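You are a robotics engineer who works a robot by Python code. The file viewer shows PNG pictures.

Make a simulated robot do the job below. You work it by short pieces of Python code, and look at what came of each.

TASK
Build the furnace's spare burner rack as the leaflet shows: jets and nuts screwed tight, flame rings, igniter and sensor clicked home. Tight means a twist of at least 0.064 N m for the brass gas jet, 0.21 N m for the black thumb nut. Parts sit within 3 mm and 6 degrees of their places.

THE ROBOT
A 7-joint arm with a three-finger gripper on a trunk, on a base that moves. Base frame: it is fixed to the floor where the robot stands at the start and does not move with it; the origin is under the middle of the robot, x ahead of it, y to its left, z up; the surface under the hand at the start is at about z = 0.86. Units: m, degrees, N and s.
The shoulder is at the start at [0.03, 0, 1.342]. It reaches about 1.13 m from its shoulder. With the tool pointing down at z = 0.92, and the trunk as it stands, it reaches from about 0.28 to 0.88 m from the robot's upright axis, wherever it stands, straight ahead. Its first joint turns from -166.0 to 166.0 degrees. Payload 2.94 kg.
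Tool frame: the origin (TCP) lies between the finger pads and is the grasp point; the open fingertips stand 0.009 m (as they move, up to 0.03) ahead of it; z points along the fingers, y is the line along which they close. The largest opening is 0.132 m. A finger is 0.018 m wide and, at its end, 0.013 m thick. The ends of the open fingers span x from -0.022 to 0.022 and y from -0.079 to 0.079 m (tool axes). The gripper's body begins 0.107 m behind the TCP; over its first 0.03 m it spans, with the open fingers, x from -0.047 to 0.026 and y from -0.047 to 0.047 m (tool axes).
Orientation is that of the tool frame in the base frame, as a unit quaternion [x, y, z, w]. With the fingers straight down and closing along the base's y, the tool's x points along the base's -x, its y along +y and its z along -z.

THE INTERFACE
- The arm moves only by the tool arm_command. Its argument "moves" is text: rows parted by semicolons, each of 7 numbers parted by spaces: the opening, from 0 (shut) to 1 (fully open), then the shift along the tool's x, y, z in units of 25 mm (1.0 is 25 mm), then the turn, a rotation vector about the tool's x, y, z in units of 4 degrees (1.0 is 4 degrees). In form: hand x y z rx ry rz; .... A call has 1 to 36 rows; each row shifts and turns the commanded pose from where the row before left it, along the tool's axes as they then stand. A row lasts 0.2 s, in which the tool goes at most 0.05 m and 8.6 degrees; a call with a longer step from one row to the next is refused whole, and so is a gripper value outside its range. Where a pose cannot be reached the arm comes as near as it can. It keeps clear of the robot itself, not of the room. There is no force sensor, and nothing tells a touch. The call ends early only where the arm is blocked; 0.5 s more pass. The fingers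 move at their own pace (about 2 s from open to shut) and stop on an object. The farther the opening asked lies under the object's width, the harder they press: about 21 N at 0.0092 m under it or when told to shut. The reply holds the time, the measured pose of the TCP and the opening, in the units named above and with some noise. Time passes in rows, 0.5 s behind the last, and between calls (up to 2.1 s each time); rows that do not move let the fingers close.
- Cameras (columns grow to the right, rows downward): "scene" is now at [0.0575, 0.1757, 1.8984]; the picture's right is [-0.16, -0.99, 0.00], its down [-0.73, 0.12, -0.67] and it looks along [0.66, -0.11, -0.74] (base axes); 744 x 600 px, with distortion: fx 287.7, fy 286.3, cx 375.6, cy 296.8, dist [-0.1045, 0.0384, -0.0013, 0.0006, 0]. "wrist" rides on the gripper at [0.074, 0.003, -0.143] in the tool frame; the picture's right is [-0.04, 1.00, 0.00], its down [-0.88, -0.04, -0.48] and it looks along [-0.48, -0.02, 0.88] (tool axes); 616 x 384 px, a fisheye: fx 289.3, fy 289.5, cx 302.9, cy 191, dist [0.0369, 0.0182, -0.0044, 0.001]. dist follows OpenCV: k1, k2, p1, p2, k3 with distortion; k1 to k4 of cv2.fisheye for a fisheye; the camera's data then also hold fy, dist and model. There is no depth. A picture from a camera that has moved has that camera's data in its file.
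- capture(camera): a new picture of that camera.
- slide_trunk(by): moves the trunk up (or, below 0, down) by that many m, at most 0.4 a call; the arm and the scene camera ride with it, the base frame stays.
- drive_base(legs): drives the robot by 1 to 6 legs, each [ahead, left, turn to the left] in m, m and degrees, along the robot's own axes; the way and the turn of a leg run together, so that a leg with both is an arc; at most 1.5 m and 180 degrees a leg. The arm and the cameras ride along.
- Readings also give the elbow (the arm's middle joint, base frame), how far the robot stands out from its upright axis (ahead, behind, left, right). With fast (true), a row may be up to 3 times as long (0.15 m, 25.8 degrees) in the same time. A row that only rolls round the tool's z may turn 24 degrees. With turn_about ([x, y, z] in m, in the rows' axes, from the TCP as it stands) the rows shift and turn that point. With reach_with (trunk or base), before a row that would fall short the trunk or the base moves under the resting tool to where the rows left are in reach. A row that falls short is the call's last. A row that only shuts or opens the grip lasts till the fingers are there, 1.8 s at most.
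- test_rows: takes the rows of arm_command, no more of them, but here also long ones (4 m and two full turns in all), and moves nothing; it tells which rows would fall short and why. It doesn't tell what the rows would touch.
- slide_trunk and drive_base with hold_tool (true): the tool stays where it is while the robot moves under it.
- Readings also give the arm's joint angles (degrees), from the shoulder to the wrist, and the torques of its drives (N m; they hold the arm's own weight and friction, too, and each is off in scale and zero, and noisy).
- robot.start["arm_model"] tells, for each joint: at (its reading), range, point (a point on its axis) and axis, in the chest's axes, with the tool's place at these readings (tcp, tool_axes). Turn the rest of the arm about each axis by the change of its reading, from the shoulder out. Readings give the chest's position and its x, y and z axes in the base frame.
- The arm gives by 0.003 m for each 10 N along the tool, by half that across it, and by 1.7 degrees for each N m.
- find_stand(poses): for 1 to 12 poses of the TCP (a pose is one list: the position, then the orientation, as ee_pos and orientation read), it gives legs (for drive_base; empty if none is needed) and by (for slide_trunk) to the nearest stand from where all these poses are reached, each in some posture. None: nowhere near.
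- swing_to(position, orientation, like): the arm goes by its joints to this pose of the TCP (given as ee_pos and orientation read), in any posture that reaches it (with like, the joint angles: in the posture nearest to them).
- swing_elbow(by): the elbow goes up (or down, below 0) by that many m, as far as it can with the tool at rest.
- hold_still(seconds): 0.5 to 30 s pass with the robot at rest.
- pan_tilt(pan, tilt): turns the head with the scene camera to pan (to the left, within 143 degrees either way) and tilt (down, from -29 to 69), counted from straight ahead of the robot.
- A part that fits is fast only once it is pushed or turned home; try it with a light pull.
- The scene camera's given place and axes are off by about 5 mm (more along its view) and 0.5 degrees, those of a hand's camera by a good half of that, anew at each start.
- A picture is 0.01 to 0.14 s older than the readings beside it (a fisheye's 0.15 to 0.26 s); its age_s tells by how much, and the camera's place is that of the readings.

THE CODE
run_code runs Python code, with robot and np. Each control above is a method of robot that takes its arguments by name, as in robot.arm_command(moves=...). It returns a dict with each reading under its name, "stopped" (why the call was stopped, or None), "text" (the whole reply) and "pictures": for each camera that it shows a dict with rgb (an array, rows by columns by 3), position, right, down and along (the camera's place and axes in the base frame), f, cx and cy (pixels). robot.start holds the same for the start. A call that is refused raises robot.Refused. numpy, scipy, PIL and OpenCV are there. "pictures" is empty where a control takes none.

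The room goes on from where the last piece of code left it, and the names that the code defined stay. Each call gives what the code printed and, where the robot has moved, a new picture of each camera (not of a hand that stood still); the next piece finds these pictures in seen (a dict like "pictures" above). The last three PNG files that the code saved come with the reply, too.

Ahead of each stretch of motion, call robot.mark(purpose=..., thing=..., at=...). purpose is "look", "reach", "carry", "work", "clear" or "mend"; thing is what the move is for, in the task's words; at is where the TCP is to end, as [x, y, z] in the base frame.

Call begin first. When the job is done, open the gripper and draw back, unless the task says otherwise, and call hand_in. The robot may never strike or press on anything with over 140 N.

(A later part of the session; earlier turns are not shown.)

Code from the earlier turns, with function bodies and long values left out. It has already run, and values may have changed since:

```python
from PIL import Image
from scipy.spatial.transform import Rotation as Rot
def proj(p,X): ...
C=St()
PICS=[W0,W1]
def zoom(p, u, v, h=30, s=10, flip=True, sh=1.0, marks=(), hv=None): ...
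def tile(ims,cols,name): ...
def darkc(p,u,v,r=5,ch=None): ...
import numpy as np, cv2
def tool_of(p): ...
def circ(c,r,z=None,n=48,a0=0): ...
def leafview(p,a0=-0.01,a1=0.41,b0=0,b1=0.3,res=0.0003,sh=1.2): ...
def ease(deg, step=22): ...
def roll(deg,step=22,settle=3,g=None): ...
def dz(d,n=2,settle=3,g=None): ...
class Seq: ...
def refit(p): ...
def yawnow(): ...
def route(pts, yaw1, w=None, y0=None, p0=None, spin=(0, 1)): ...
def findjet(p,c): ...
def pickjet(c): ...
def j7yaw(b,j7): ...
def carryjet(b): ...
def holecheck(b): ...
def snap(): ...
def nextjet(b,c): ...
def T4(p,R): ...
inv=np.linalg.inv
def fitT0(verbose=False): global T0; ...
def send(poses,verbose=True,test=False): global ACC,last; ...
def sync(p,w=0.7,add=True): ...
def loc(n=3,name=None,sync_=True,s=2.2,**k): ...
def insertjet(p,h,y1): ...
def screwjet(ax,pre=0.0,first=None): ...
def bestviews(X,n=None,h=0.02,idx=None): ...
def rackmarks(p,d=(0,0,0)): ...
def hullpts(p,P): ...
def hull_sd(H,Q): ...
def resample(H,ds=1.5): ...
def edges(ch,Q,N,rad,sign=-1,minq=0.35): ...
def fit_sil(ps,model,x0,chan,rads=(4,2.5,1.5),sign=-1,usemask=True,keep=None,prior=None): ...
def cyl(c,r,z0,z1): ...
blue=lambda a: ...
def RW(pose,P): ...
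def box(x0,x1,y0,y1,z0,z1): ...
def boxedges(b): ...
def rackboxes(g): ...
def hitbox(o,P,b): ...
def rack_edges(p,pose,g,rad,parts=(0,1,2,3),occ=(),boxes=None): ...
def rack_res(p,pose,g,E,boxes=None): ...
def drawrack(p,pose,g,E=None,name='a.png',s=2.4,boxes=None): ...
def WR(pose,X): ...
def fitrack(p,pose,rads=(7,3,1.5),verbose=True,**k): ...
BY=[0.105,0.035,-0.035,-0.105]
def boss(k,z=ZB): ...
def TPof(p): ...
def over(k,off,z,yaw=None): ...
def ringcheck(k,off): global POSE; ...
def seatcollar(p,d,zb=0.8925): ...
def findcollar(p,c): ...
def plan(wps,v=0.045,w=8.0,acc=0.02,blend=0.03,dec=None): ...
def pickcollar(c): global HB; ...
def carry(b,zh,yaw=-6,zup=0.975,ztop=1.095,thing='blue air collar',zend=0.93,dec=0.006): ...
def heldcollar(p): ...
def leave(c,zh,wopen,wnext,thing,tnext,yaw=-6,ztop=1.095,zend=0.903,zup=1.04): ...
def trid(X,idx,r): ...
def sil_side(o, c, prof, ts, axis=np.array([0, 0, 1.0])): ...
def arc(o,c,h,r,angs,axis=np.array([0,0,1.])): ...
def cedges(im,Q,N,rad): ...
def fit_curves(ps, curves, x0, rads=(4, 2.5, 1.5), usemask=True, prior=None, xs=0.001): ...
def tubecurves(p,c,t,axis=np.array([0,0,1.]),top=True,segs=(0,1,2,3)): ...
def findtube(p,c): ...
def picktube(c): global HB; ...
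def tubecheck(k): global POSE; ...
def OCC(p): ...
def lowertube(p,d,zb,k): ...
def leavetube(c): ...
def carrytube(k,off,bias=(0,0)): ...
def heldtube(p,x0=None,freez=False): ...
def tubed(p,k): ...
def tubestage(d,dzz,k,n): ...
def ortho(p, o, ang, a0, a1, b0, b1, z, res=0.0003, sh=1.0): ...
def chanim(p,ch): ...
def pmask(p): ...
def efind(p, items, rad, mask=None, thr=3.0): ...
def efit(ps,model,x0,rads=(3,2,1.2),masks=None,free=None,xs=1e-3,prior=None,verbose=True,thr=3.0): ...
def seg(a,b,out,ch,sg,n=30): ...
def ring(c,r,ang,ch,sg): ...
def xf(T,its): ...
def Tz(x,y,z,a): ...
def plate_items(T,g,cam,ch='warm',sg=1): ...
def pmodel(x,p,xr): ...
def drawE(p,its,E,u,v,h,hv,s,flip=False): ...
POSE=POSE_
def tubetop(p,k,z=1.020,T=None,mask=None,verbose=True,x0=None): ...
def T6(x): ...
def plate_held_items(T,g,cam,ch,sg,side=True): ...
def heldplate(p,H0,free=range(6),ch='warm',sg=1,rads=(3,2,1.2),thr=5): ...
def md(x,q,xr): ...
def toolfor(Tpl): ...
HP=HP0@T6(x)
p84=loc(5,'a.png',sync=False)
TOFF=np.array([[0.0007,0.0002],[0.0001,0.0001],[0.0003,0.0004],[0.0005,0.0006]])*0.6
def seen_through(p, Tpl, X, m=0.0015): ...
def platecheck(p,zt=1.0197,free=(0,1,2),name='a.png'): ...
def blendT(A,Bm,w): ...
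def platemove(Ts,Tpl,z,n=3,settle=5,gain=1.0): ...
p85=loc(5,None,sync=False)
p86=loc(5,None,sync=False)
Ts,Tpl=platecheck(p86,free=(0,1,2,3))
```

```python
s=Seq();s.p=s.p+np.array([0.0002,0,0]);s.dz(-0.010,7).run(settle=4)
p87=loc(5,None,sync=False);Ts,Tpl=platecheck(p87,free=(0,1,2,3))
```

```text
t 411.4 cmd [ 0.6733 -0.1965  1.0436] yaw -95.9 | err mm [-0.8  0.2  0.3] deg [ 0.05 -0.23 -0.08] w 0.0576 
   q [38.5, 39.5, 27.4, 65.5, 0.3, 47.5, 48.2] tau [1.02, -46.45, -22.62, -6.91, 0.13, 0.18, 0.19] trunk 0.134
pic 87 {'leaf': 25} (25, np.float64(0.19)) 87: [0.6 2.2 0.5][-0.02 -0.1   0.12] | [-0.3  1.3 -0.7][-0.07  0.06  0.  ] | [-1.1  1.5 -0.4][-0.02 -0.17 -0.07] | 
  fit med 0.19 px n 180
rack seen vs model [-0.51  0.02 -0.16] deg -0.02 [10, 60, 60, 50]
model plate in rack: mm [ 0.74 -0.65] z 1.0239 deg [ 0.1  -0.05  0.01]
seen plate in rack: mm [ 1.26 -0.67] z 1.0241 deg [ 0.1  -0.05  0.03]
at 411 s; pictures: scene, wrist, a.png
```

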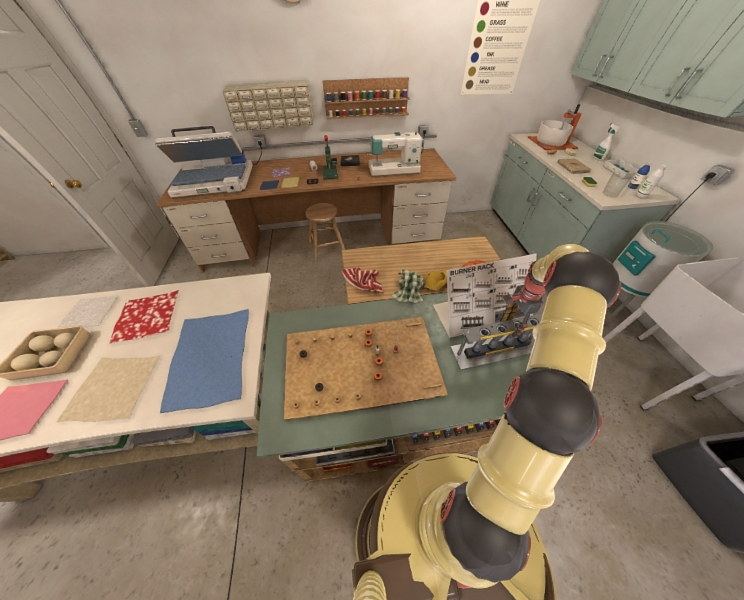

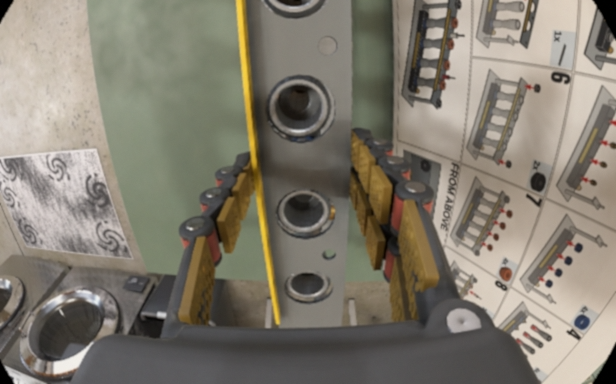

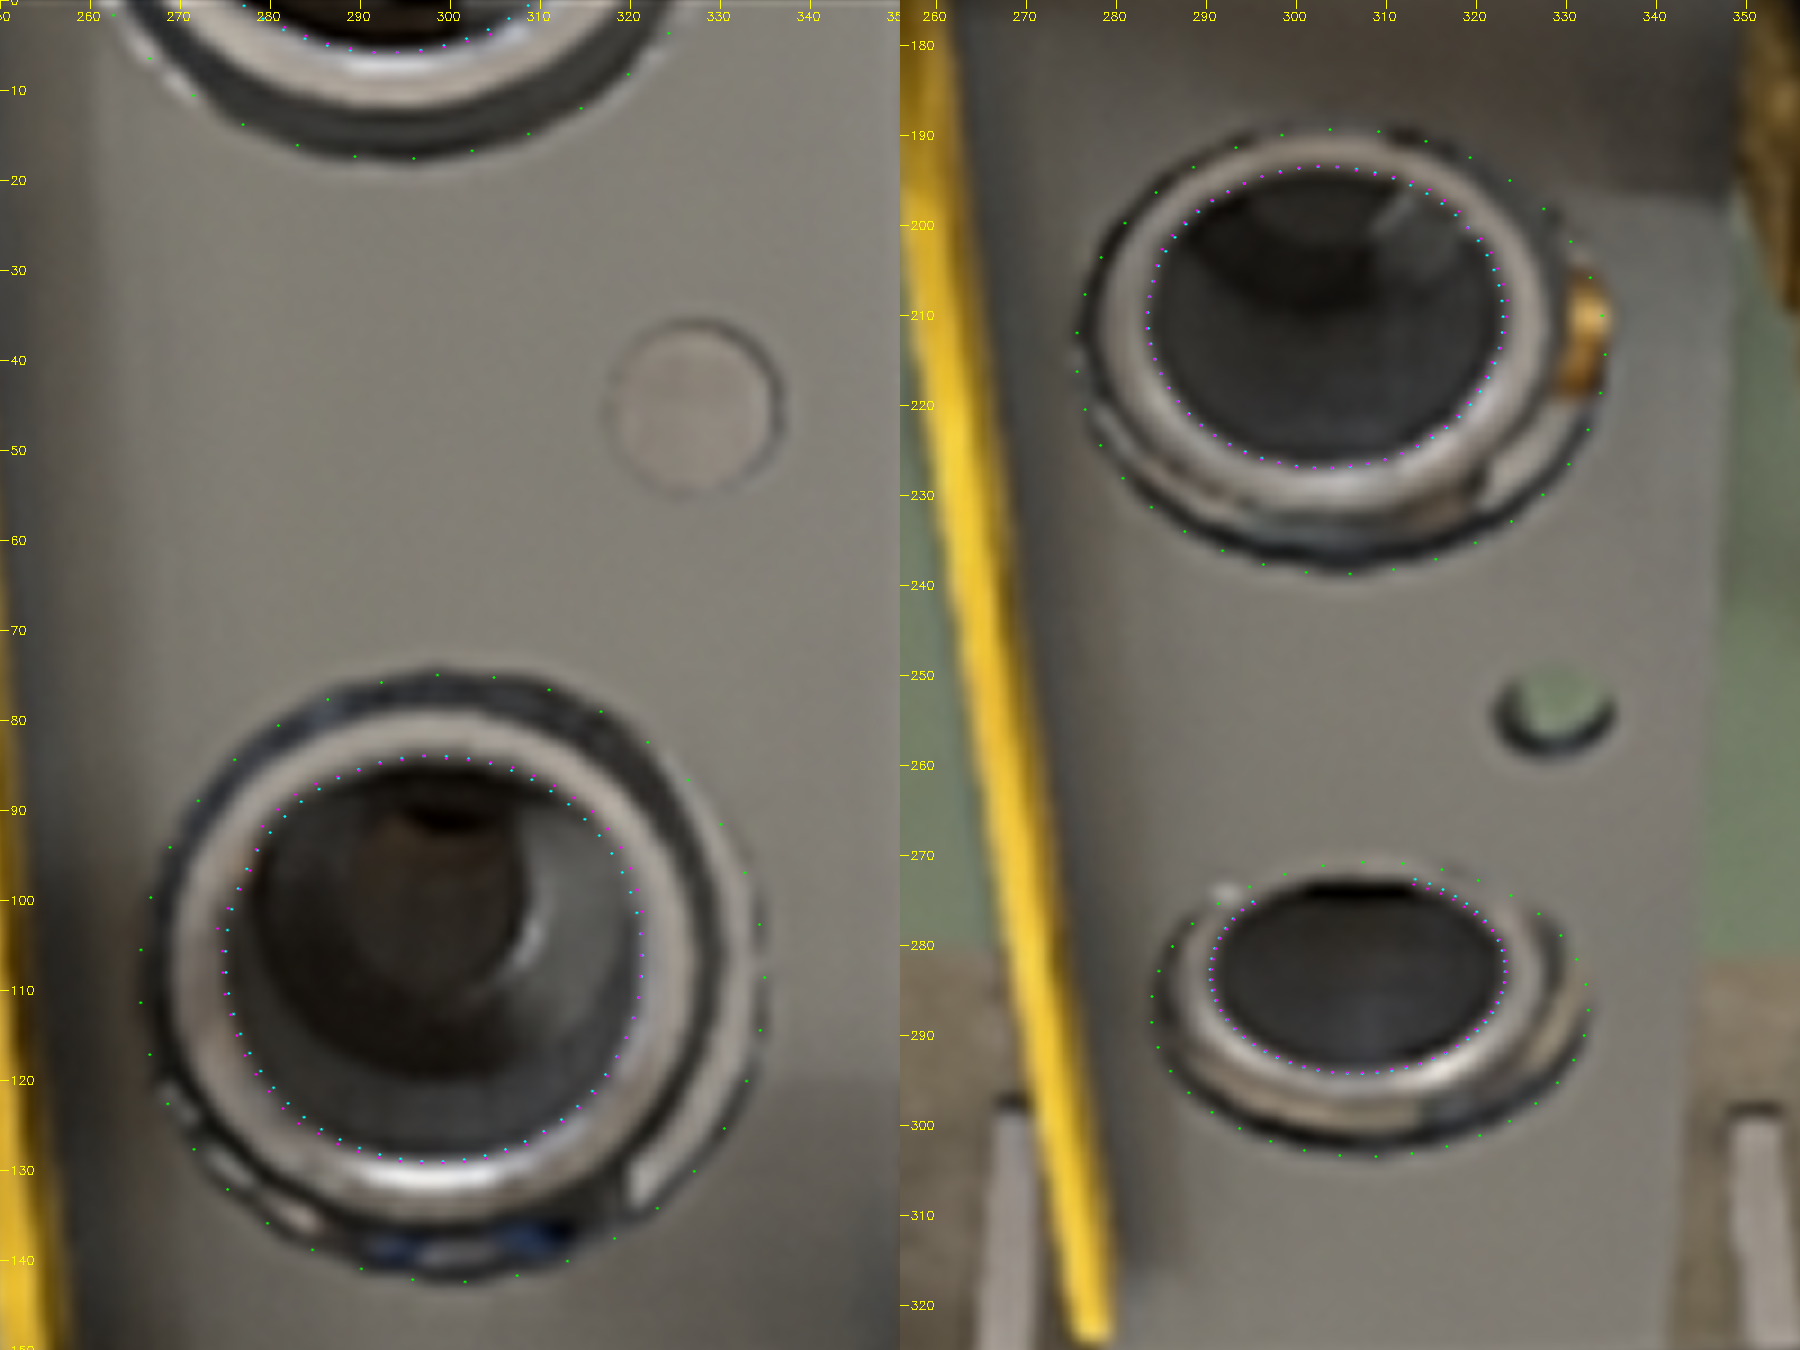

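```python
s=Seq();d=Rot.from_euler('z',POSE[2]).apply([-0.001,0.0005,0]);s.p=s.p+d;s.dz(-0.0015,1).dz(-0.012,6).dz(-0.004,3).run(settle=4)
p88=loc(5,None,sync=False);Ts,Tpl=platecheck(p88,free=(0,1,2,3))
```

```text
t 414.3 cmd [ 0.6724 -0.1959  1.0261] yaw -95.9 | err mm [-1.2  0.2  2.3] deg [-0.03 -0.3   0.01] w 0.0576 
   q [38.4, 40.5, 27.9, 65.2, 0.3, 46.2, 48.1] tau [0.13, -42.16, -19.96, -5.02, 0.45, 0.5, 0.0] trunk 0.134
pic 88 {'leaf': 23} (23, np.float64(0.2)) 88: [1.1 0.  1.1][ 0.03 -0.17  0.03] | [ 0.3  2.1 -0.4][ 0.    0.04 -0.04] | [-0.8  2.3  1.9][-0.03 -0.26 -0.03] | 
  fit med 0.18 px n 178
rack seen vs model [-0.56  0.03 -0.34] deg 0.00 [6, 52, 60, 60]
model plate in rack: mm [-0.01  0.63] z 1.0087 deg [ 0.1  -0.14  0.06]
seen plate in rack: mm [0.55 0.6 ] z 1.0090 deg [ 0.1  -0.14  0.06]
at 414 s; pictures: scene, wrist, a.png
```

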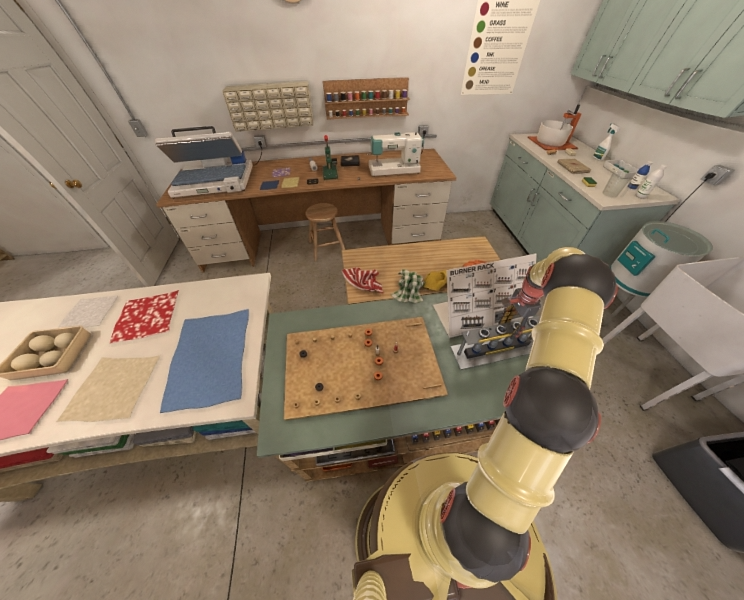

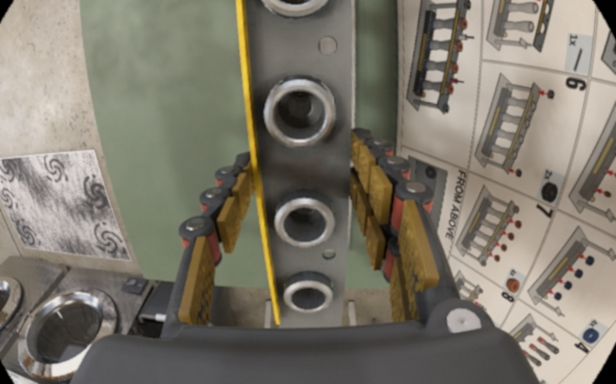

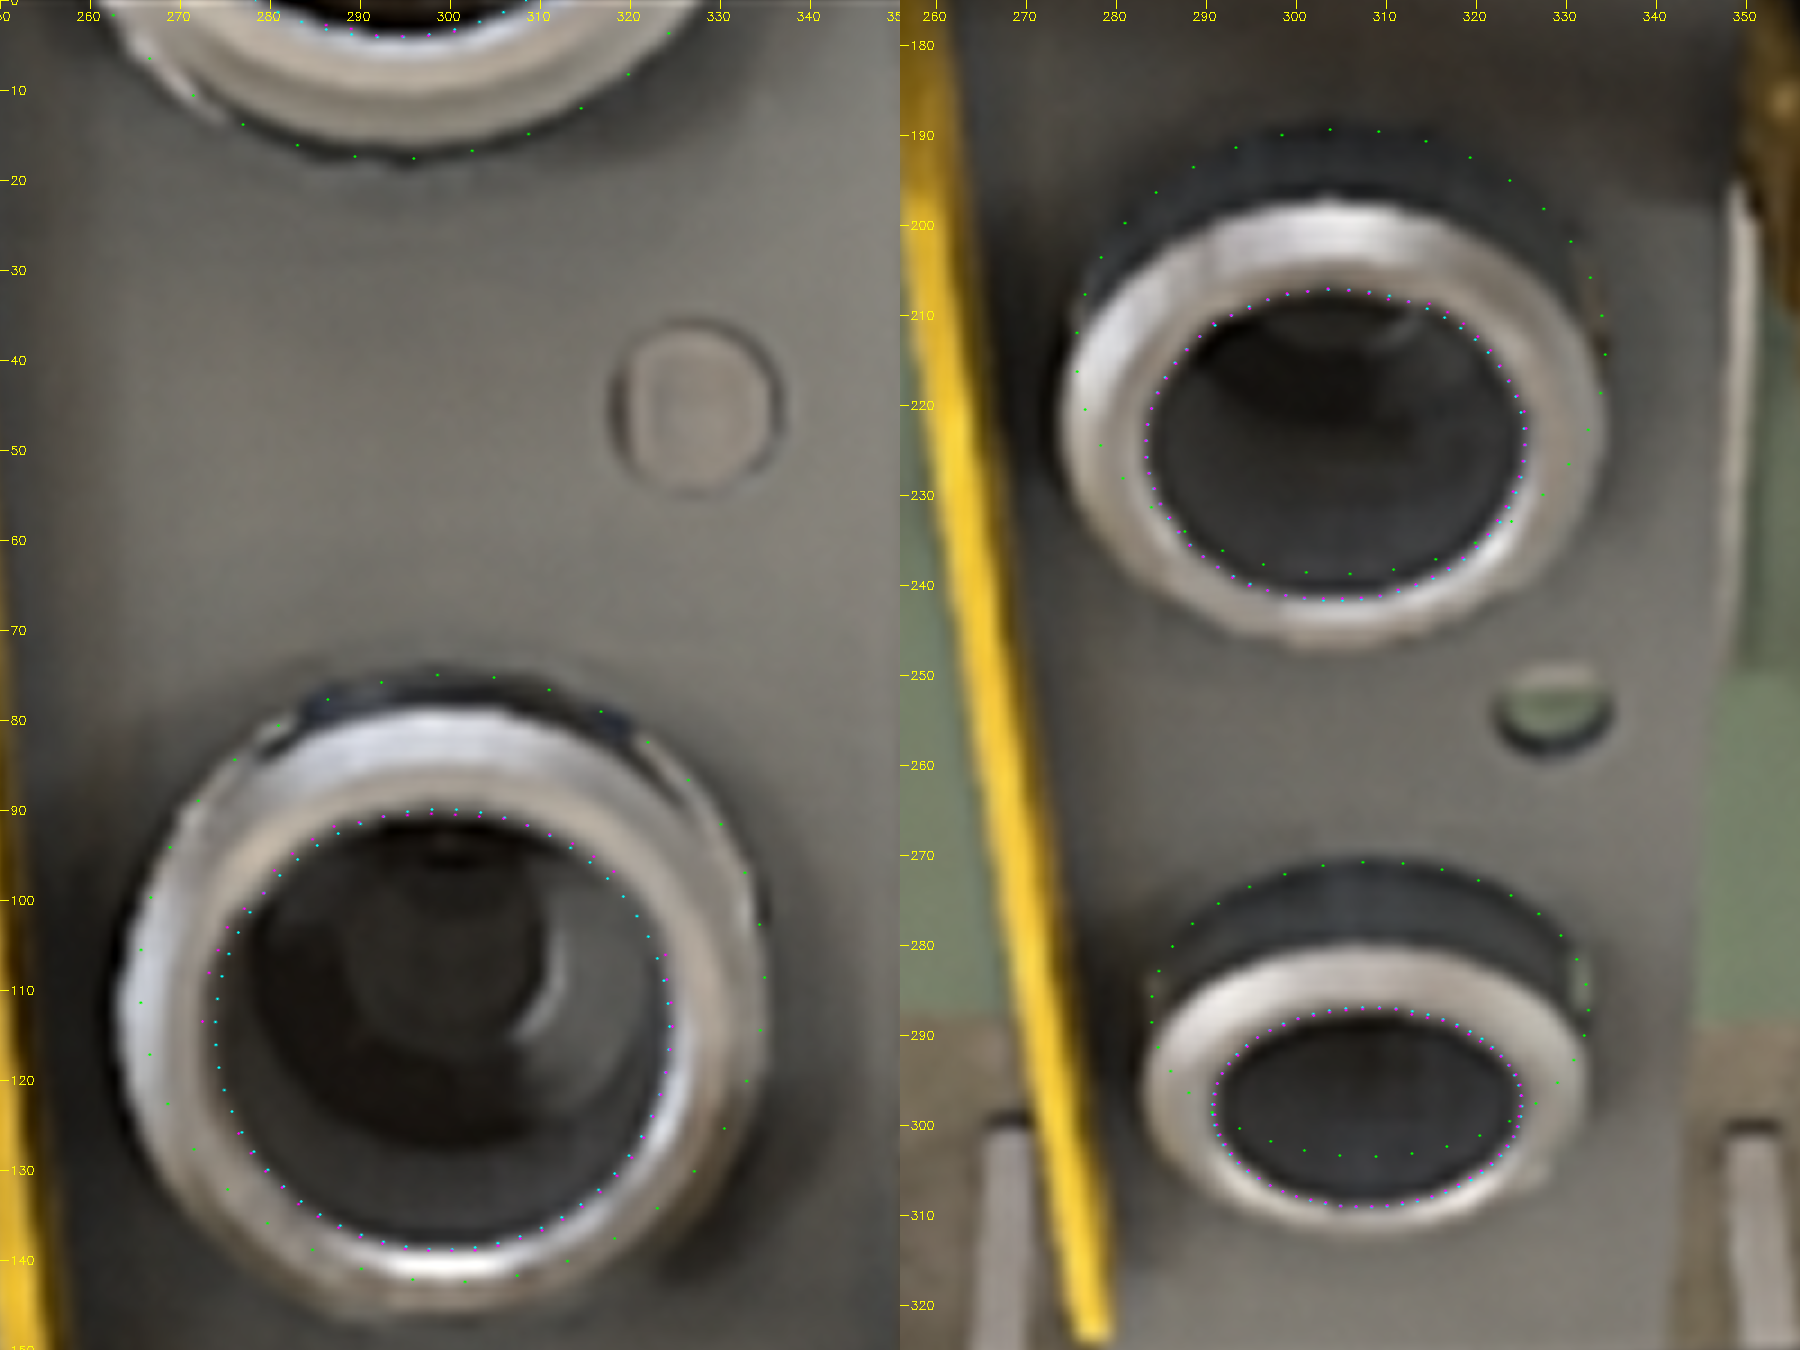

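```python
robot.mark(purpose='clear',thing='plate',at=[C.p[0],C.p[1],1.075])
Seq().dz(0.0015).grip(0.074).run(settle=3)
p89=loc(5,None,sync=False)
def plate_top_items(ch='g'):
    its=[]
    for y in (0.07,-0.07): its.append(ring((0.016,y,0),0.005,np.arange(0,360,20),ch,0))
    its.append(seg((.029,.04,0),(.029,.11,0),(1,0,0),'yel',0,20))
    return its
Ts,Tpl=platecheck(p89,free=(0,1,2,3))
for p in (p88,p89):
    print([ (darkc(p,328,45,9)) ])
tile([zoom(p,u,v,24,10,flip=False) for u,v in ((328,45),(328,254),(280,310)) for p in (p88,p89)],4,'b.png')
```

```text
t 416.0 cmd [ 0.6724 -0.1959  1.0276] yaw -95.9 | err mm [-1.2  0.9 -0.1] deg [ 0.05 -0.23 -0.08] w 0.0747 
   q [38.5, 40.4, 28.0, 65.3, 0.4, 46.2, 48.1] tau [0.78, -44.86, -21.43, -5.39, 0.25, 0.21, 0.17] trunk 0.134
pic 89 {'leaf': 21} (21, np.float64(0.18)) 89: [1.2 0.1 1. ][ 0.02 -0.16  0.  ] | [-0.3  2.   0. ][-0.02  0.03 -0.  ] | [-1.4  2.9 -0.1][ 0.03 -0.2  -0.08] | 
  fit med 0.18 px n 183
rack seen vs model [-0.44  0.12 -0.35] deg -0.11 [8, 55, 60, 60]
model plate in rack: mm [-0.71  1.17] z 1.0082 deg [ 0.16 -0.07  0.01]
seen plate in rack: mm [-0.27  1.05] z 1.0086 deg [ 0.16 -0.07  0.11]
[array([333.51472564,  40.30914594])]
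[array([319.53449429,  46.61879665])]
at 416 s; pictures: scene, wrist, a.png, b.png
```

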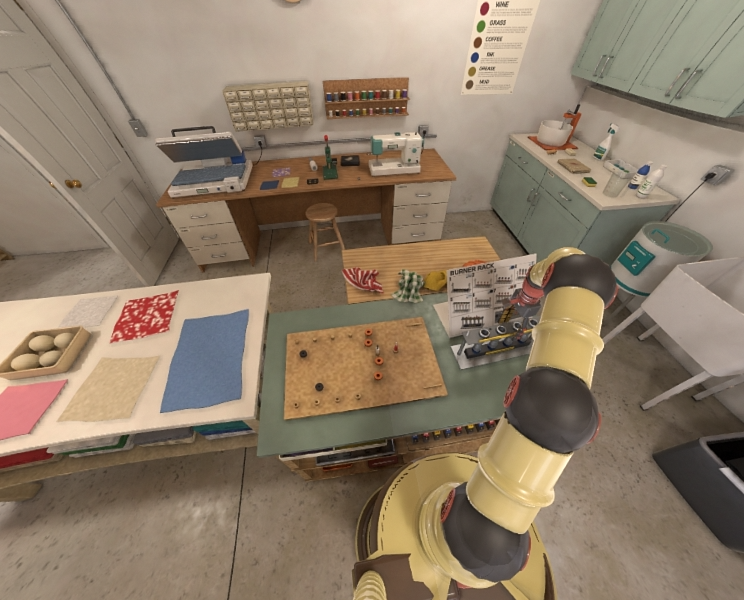

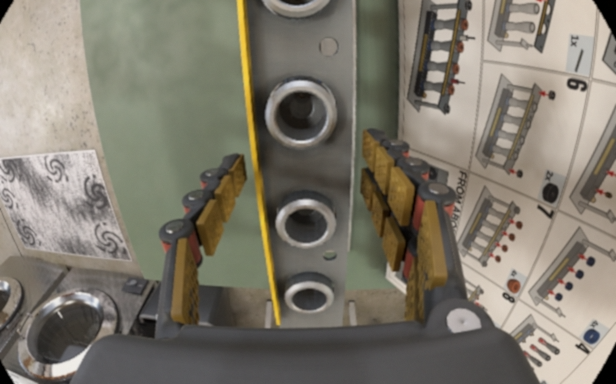

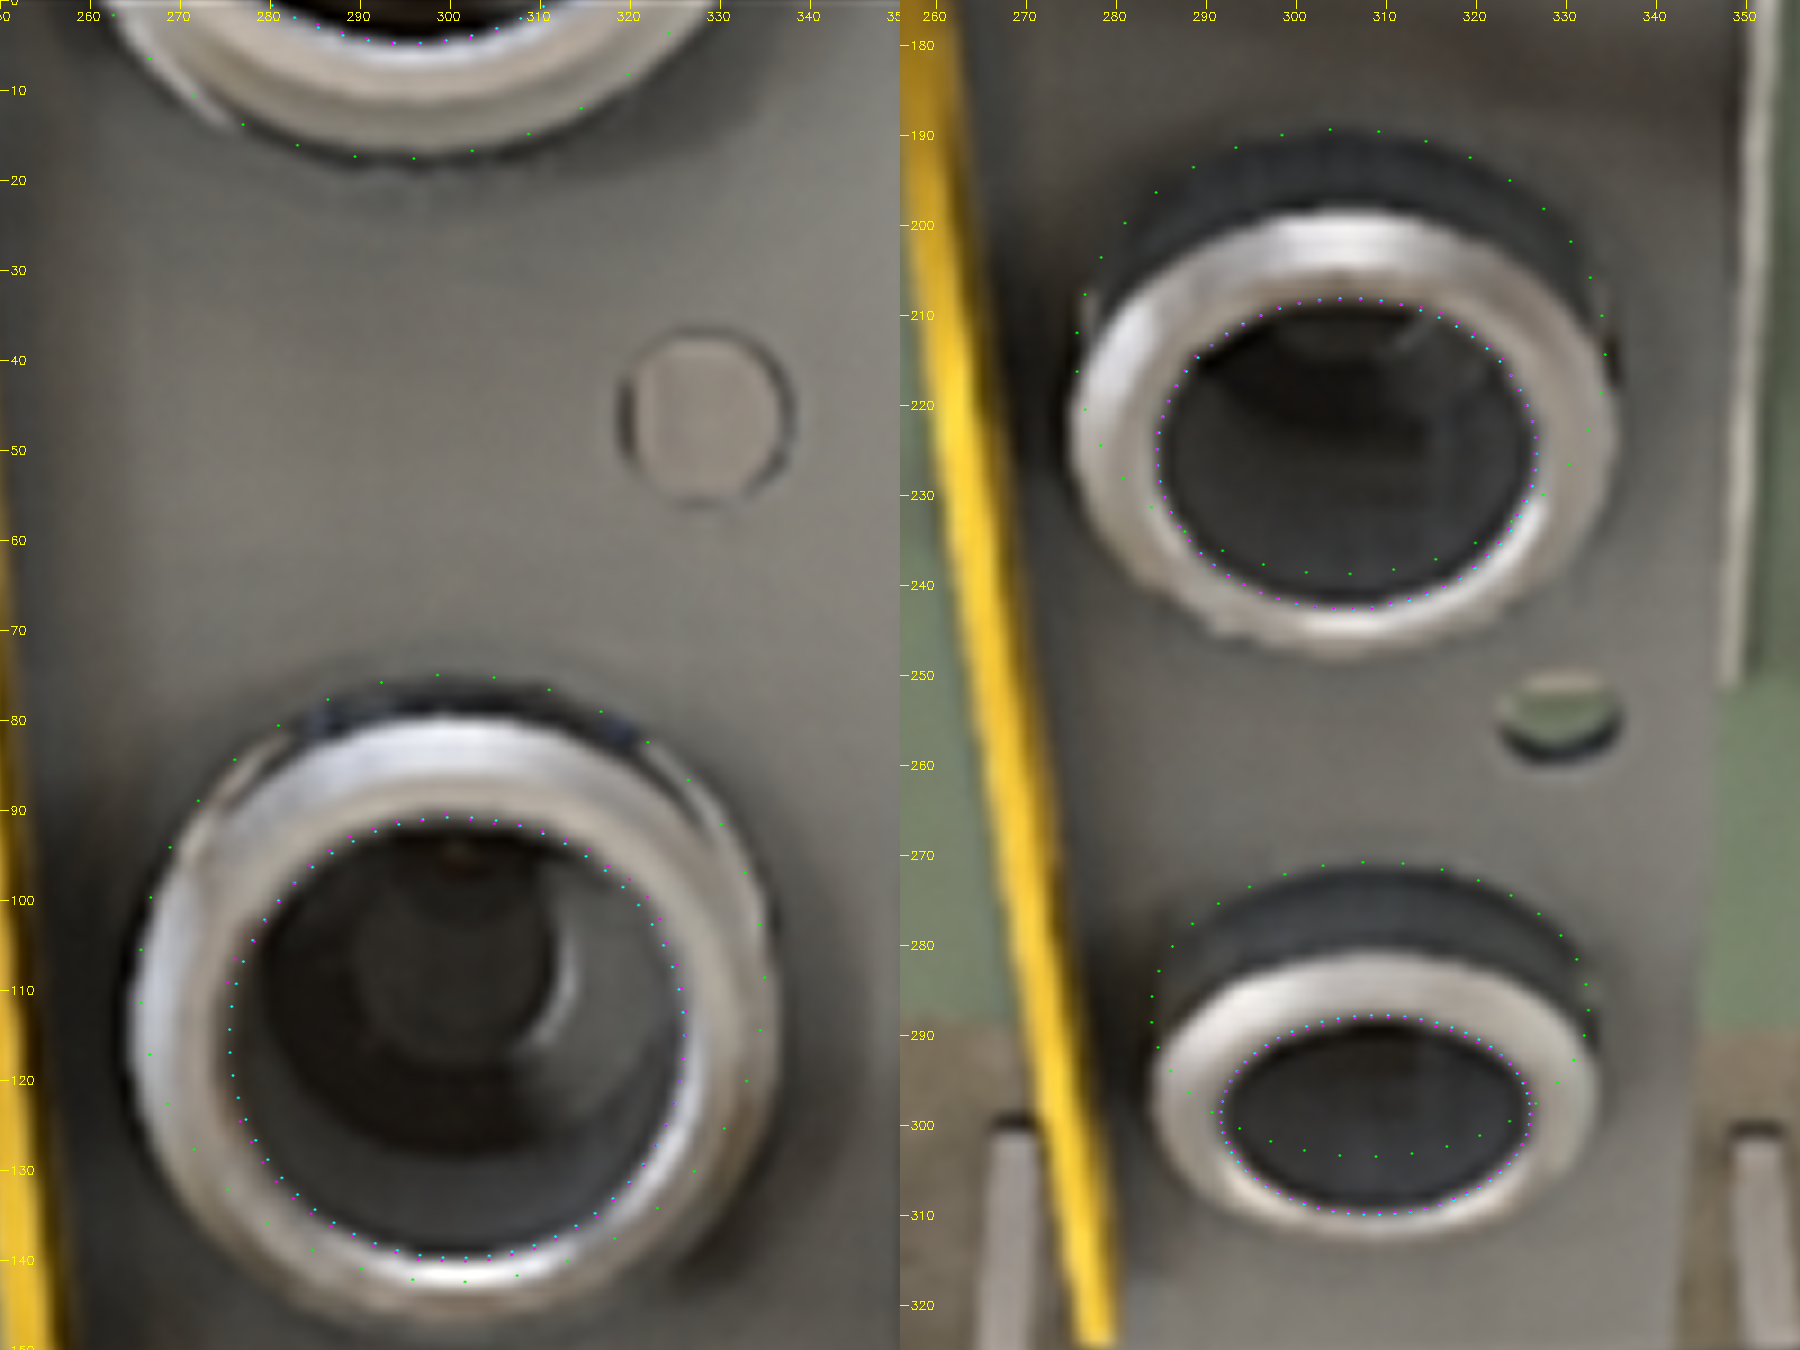

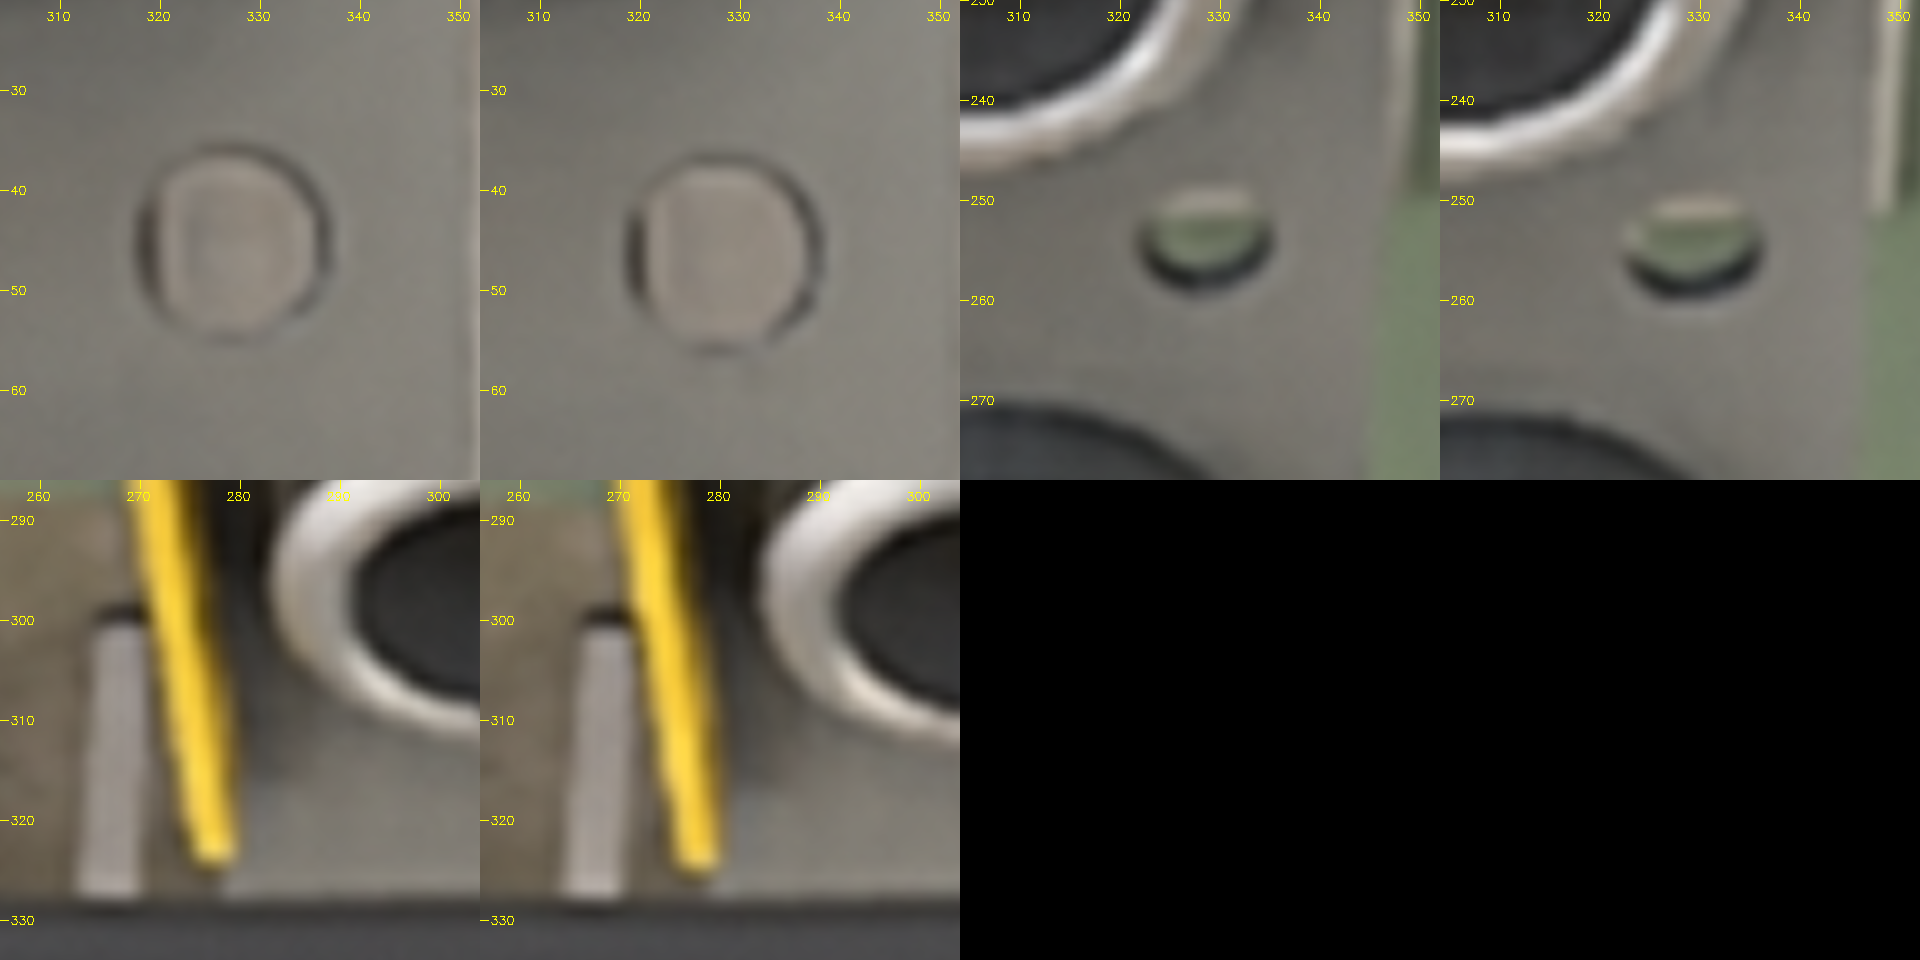

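```python
NU=[np.array([0.7355,0.543,0.884]),np.array([0.896,0.576,0.884])]
ims=[]
for X in NU:
    bv=bestviews(X);print(bv[:12])
    for _,i in bv[:8]:
        p=PICS[i];u=proj(p,X[None])[0];a=zoom(p,u[0],u[1],30,4);cv2.putText(a,str(i),(200,230),0,.6,(255,255,255),2);ims.append(a)
tile(ims,8,'a.png')
a=leafview(p87,0.0,0.41,0.0,0.3,0.0003);print(type(a))
Image.fromarray(a).save('b.png')
```

```text
[(53.6, 45), (48.6, 44), (39.7, 9), (38.5, 7), (34.8, 5), (33.1, 3), (29.7, 40), (29.0, 39), (25.9, 36), (22.6, 2), (14.2, 1), (12.7, 15)]
[(43.8, 76), (40.7, 71), (38.8, 63), (36.0, 75), (35.4, 49), (33.7, 70), (32.8, 62), (32.7, 57), (32.6, 48), (30.4, 56), (20.2, 38), (20.1, 37)]
<class 'numpy.ndarray'>
at 416 s; pictures: a.png, b.png
```

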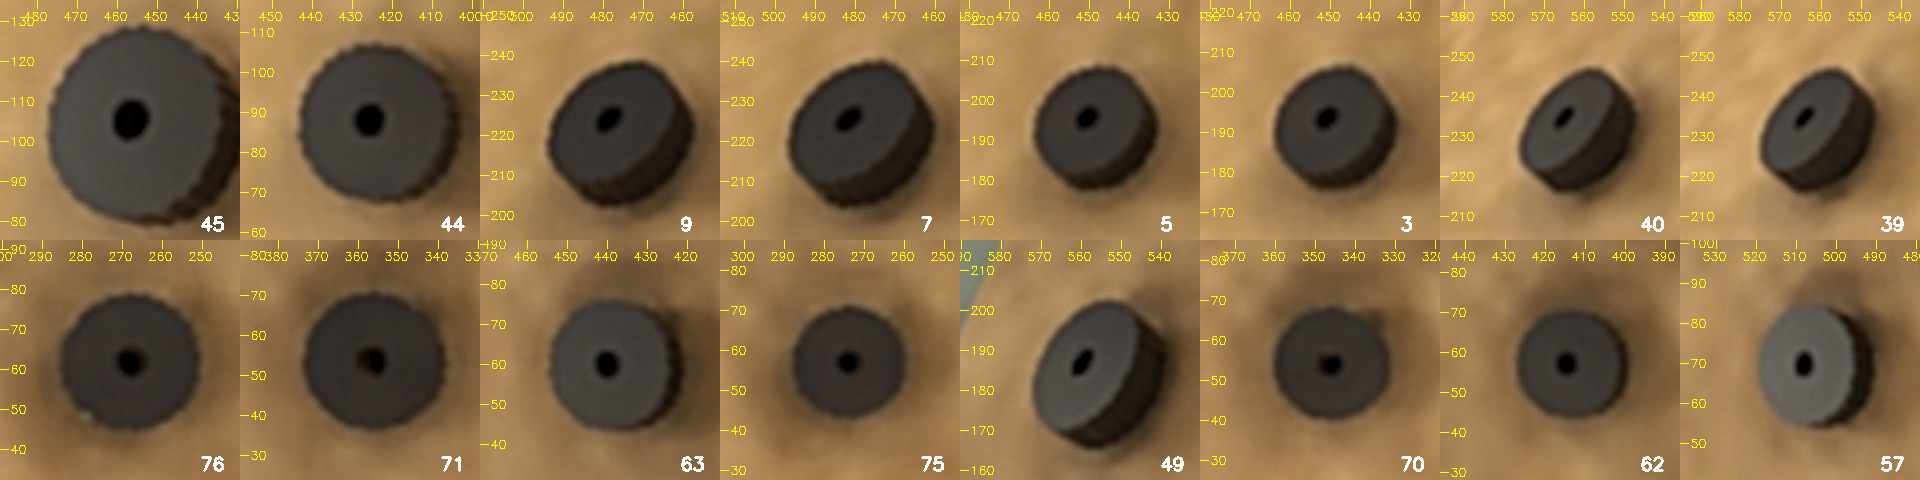

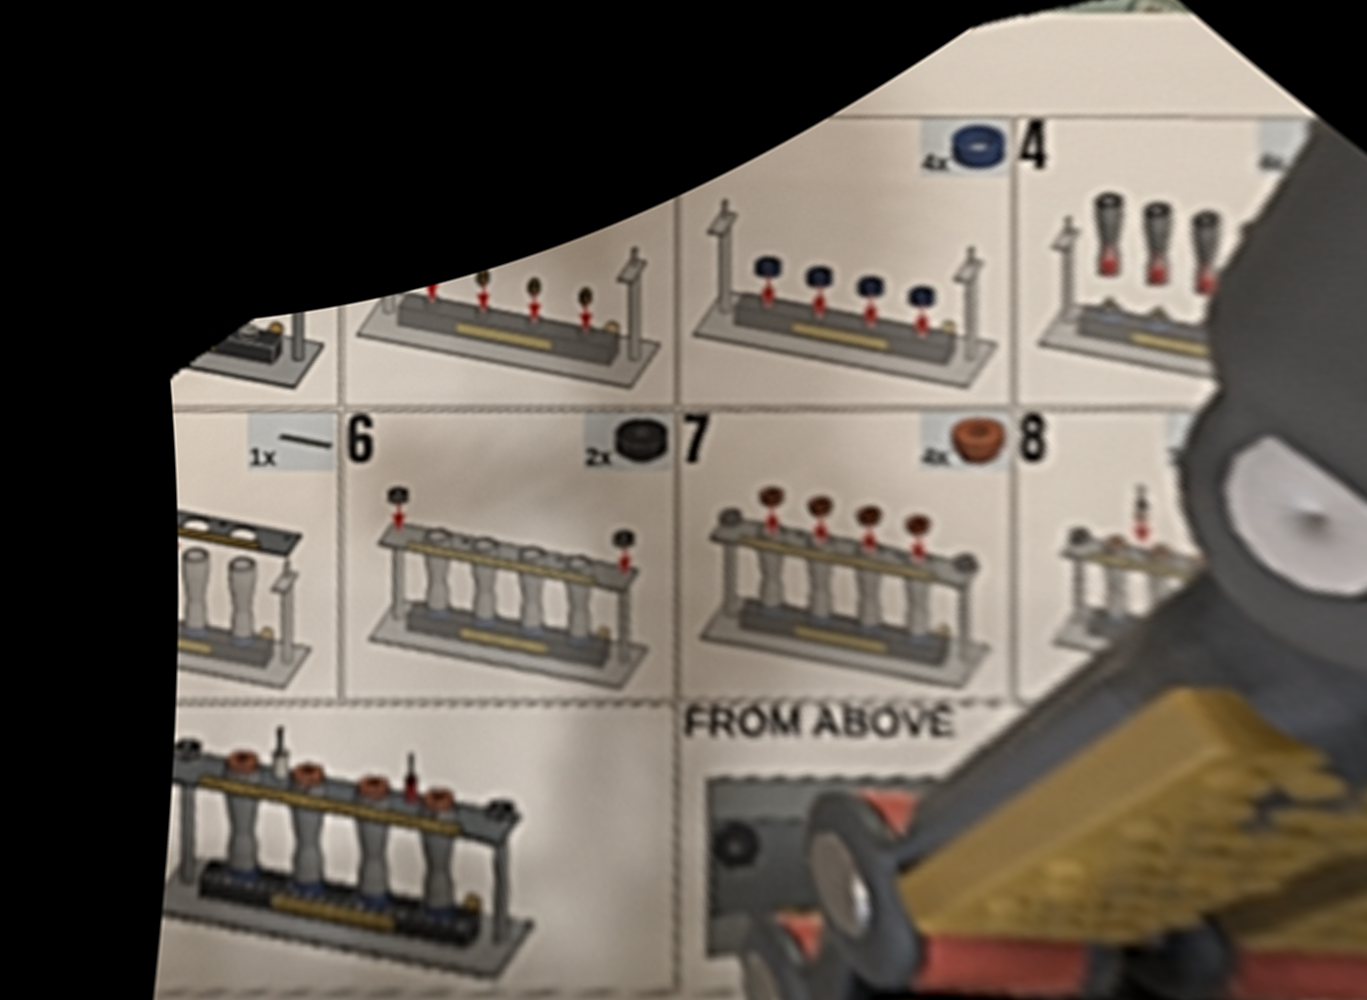

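```python
def cyl_items(c,r,z0,z1,cam,ch,sg,n=14,top=True,bottom=True,span=70):
    a0=np.degrees(np.arctan2(cam[1]-c[1],cam[0]-c[0]));d=np.hypot(cam[0]-c[0],cam[1]-c[1]);its=[]
    al=np.degrees(np.arccos(min(1,r/d))) if d>r else 0   # half angle of the wall that faces the camera
    if top: its.append(ring((c[0],c[1],z1),r,a0+180+np.linspace(-1,1,2*n)*min(178,180-al-4),ch,sg))
    if bottom and al>15: its.append(ring((c[0],c[1],z0),r,a0+np.linspace(-1,1,n)*(al-8),ch,sg))
    return its
def nutmodel(x,p,xr):
    T=Tz(x[0],x[1],0,0);cam=p['position']-[xr[0],xr[1],0]
    d=np.hypot(cam[0],cam[1]);its=cyl_items((0,0),xr[3],x[4],x[2],cam,'rb',1)
    for it in its:
        for j in range(3): it[j]=it[j].copy();it[j][:,:2]*=x[3]/xr[3]
    its.append(ring((0,0,x[2]),x[5],np.arange(0,360,30),'g',1))
    return xf(T,its)
NX=[]
for X,idx in zip(NU,([45,44,9,7,5,3,40,36],[76,71,63,75,49,70,62,57,48])):
    x,E=efit([PICS[i] for i in idx],nutmodel,[X[0],X[1],0.884,0.015,0.8698,0.003],masks=[pmask(PICS[i]) for i in idx],thr=4);print(x.round(4));NX.append(x)
RI=[np.array([a,b,0.885]) for a,b in ((0.709,0.318),(0.769,0.295),(0.861,0.309),(0.911,0.293))]
ims=[]
for X in RI:
    bv=bestviews(X);print(bv[:14])
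    for _,i in bv[:8]:
        p=PICS[i];u=proj(p,X[None])[0];a=zoom(p,u[0],u[1],30,4);cv2.putText(a,str(i),(200,230),0,.6,(255,255,255),2);ims.append(a)
tile(ims,8,'a.png')
```

```text
fit med 0.18 px n 432
[0.7354 0.5411 0.8842 0.0145 0.8738 0.0028]
  fit med 0.16 px n 485
[0.8949 0.5739 0.8849 0.0145 0.8747 0.0026]
[(48.6, 45), (41.5, 83), (40.1, 44), (38.8, 81), (33.3, 26), (28.9, 29), (21.3, 32), (21.2, 60), (20.8, 58), (20.3, 59), (20.1, 1), (20.0, 20), (19.1, 21), (18.9, 24)]
[(54.5, 49), (49.5, 48), (40.8, 82), (39.8, 81), (39.7, 83), (38.2, 45), (37.1, 44), (25.8, 2), (25.3, 29), (23.2, 75), (21.9, 25), (21.5, 32), (21.1, 41), (21.0, 58)]
[(48.2, 53), (44.1, 52), (41.4, 57), (36.8, 63), (33.5, 56), (33.2, 71), (32.8, 82), (30.5, 83), (28.7, 81), (28.6, 70), (28.4, 76), (28.2, 62), (24.2, 75), (23.0, 2)]
[(35.7, 57), (33.3, 63), (31.9, 56), (29.3, 71), (29.0, 62), (27.4, 70), (24.0, 75), (23.8, 76), (20.0, 2), (19.7, 42), (19.5, 41), (18.2, 11), (17.7, 14), (17.7, 12)]
at 416 s; pictures: a.png
```

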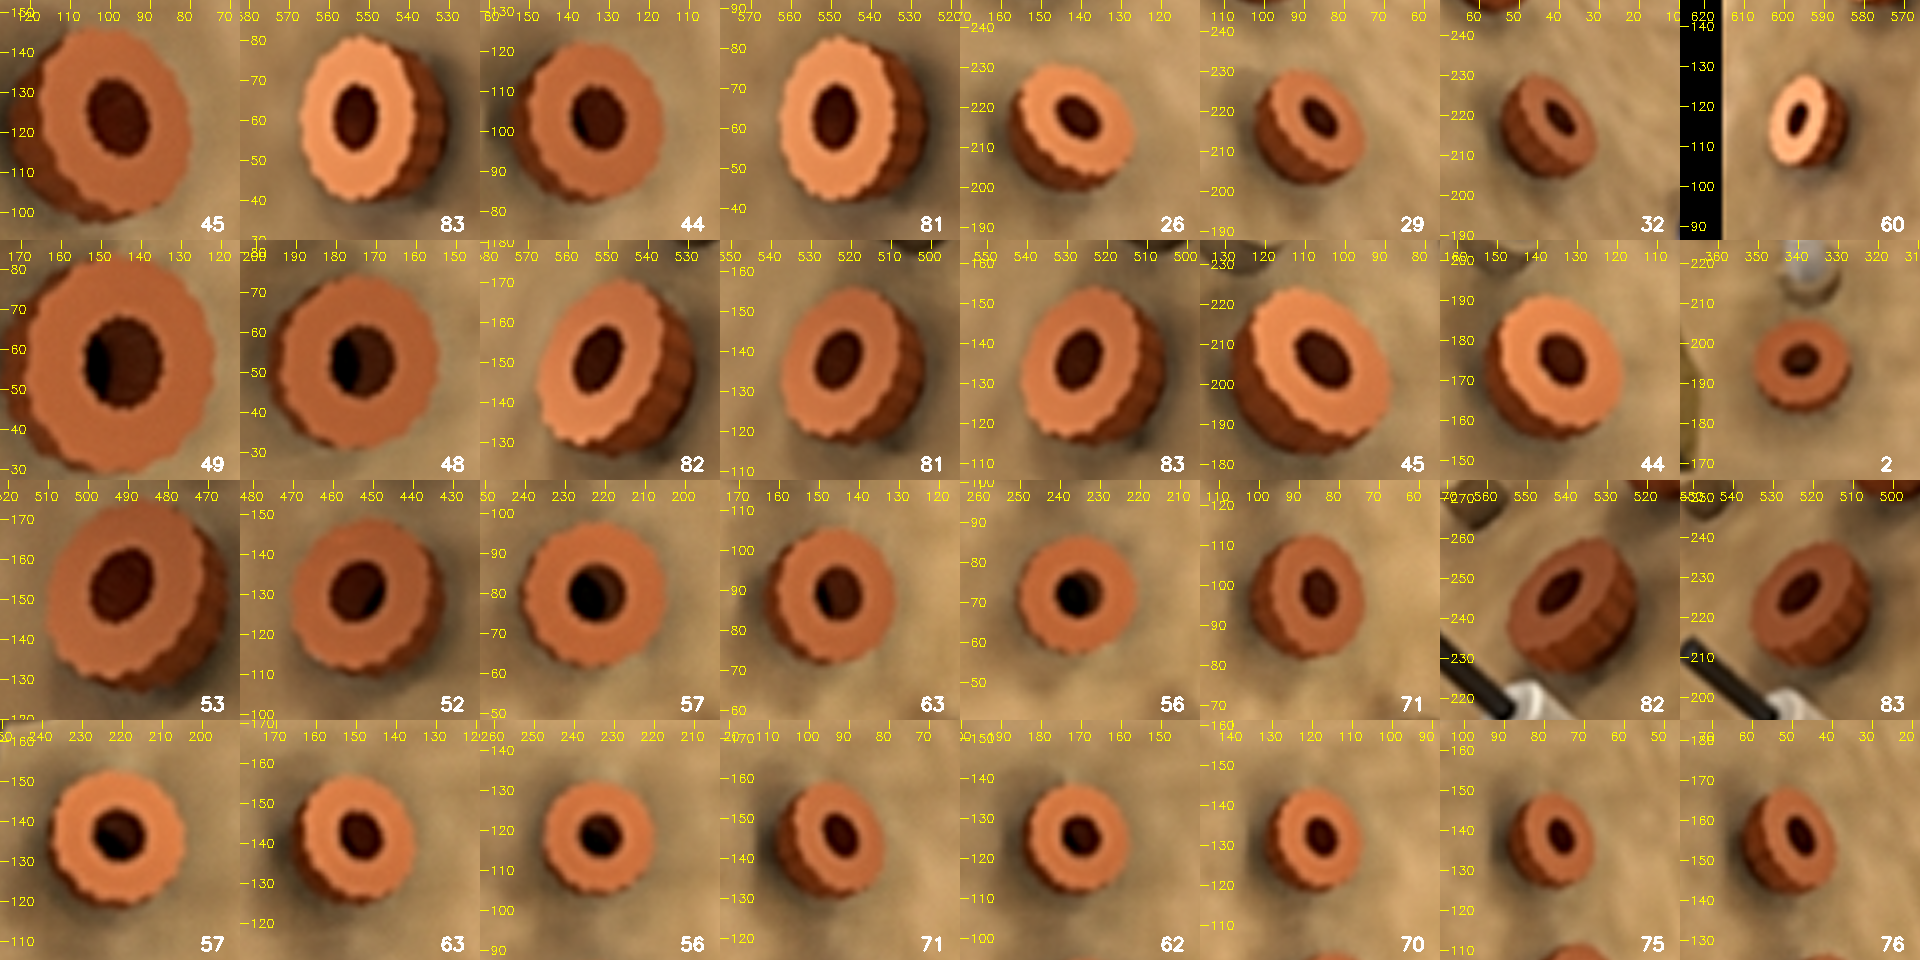

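```python
sync(p89,0.4,add=False)
c=NX[0][:2];b=C.p.copy();y0=yawnow()
robot.mark(purpose='clear',thing='plate',at=[b[0],b[1],1.08])
robot.mark(purpose='reach',thing='black thumb nut',at=[c[0],c[1],0.902])
wp=[((b[0],b[1],1.07),y0,0.074)]+route([(b[0]+0.003,b[1]+0.05,1.095),(0.70,0.05,1.09),(c[0],c[1]-0.04,0.99),(c[0],c[1],0.928)],35,w=0.05,y0=y0,p0=[b[0],b[1],1.07],spin=(0.02,0.97))
s=Seq().path(wp,w=8.3,acc=0.014,dec=0.007,blend=0.04);print(len(s.ps),send(s.ps,test=True))
s.run(settle=5)
p90=loc(4,'a.png',sync=False);sync(p90,0.0,add=False)
def findnut(p,x0):
    x,E=efit([p],nutmodel,x0,masks=[pmask(p)],free=[0,1],thr=4);print('nut',x[:2].round(4),((x-x0)[:2]*1e3).round(2),'tool minus nut',((tool_of(p)[0][:2]-x[:2])*1e3).round(2));return x
x=findnut(p90,NX[0])
```

```text
tool [ 0.6709 -0.193   1.0275] resid mm [-1.4  2.9 -0.1] deg [ 0.03 -0.2  -0.08]
24 every row is in reach
t 422.5 cmd [0.7354 0.5411 0.928 ] yaw 35.0 | err mm [ 1.1 -1.7 -0.1] deg [-0.14  0.07 -0.2 ] w 0.0506 
   q [-31.1, 33.9, 39.9, 79.2, -0.1, 26.8, -12.8] tau [1.21, -39.27, -17.55, -2.27, 0.14, 0.19, 0.08] trunk 0.134
pic 90 {'board': 19} (19, np.float64(0.51)) 90: [0. 0. 1.][ 0.01 -0.    0.06] | [0.6 1.6 0.1][ 0.02 -0.15  0.05] | [ 1.7 -0.1  0. ][-0.12 -0.07 -0.15] | 
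  tool [0.7371 0.541  0.928 ] resid mm [ 1.2  1.1 -0. ] deg [-0.12 -0.07 -0.15]
  fit med 0.15 px n 49
nut [0.7355 0.5405] [ 0.11 -0.52] tool minus nut [1.63 0.44]
at 423 s; pictures: scene, wrist, a.png
```

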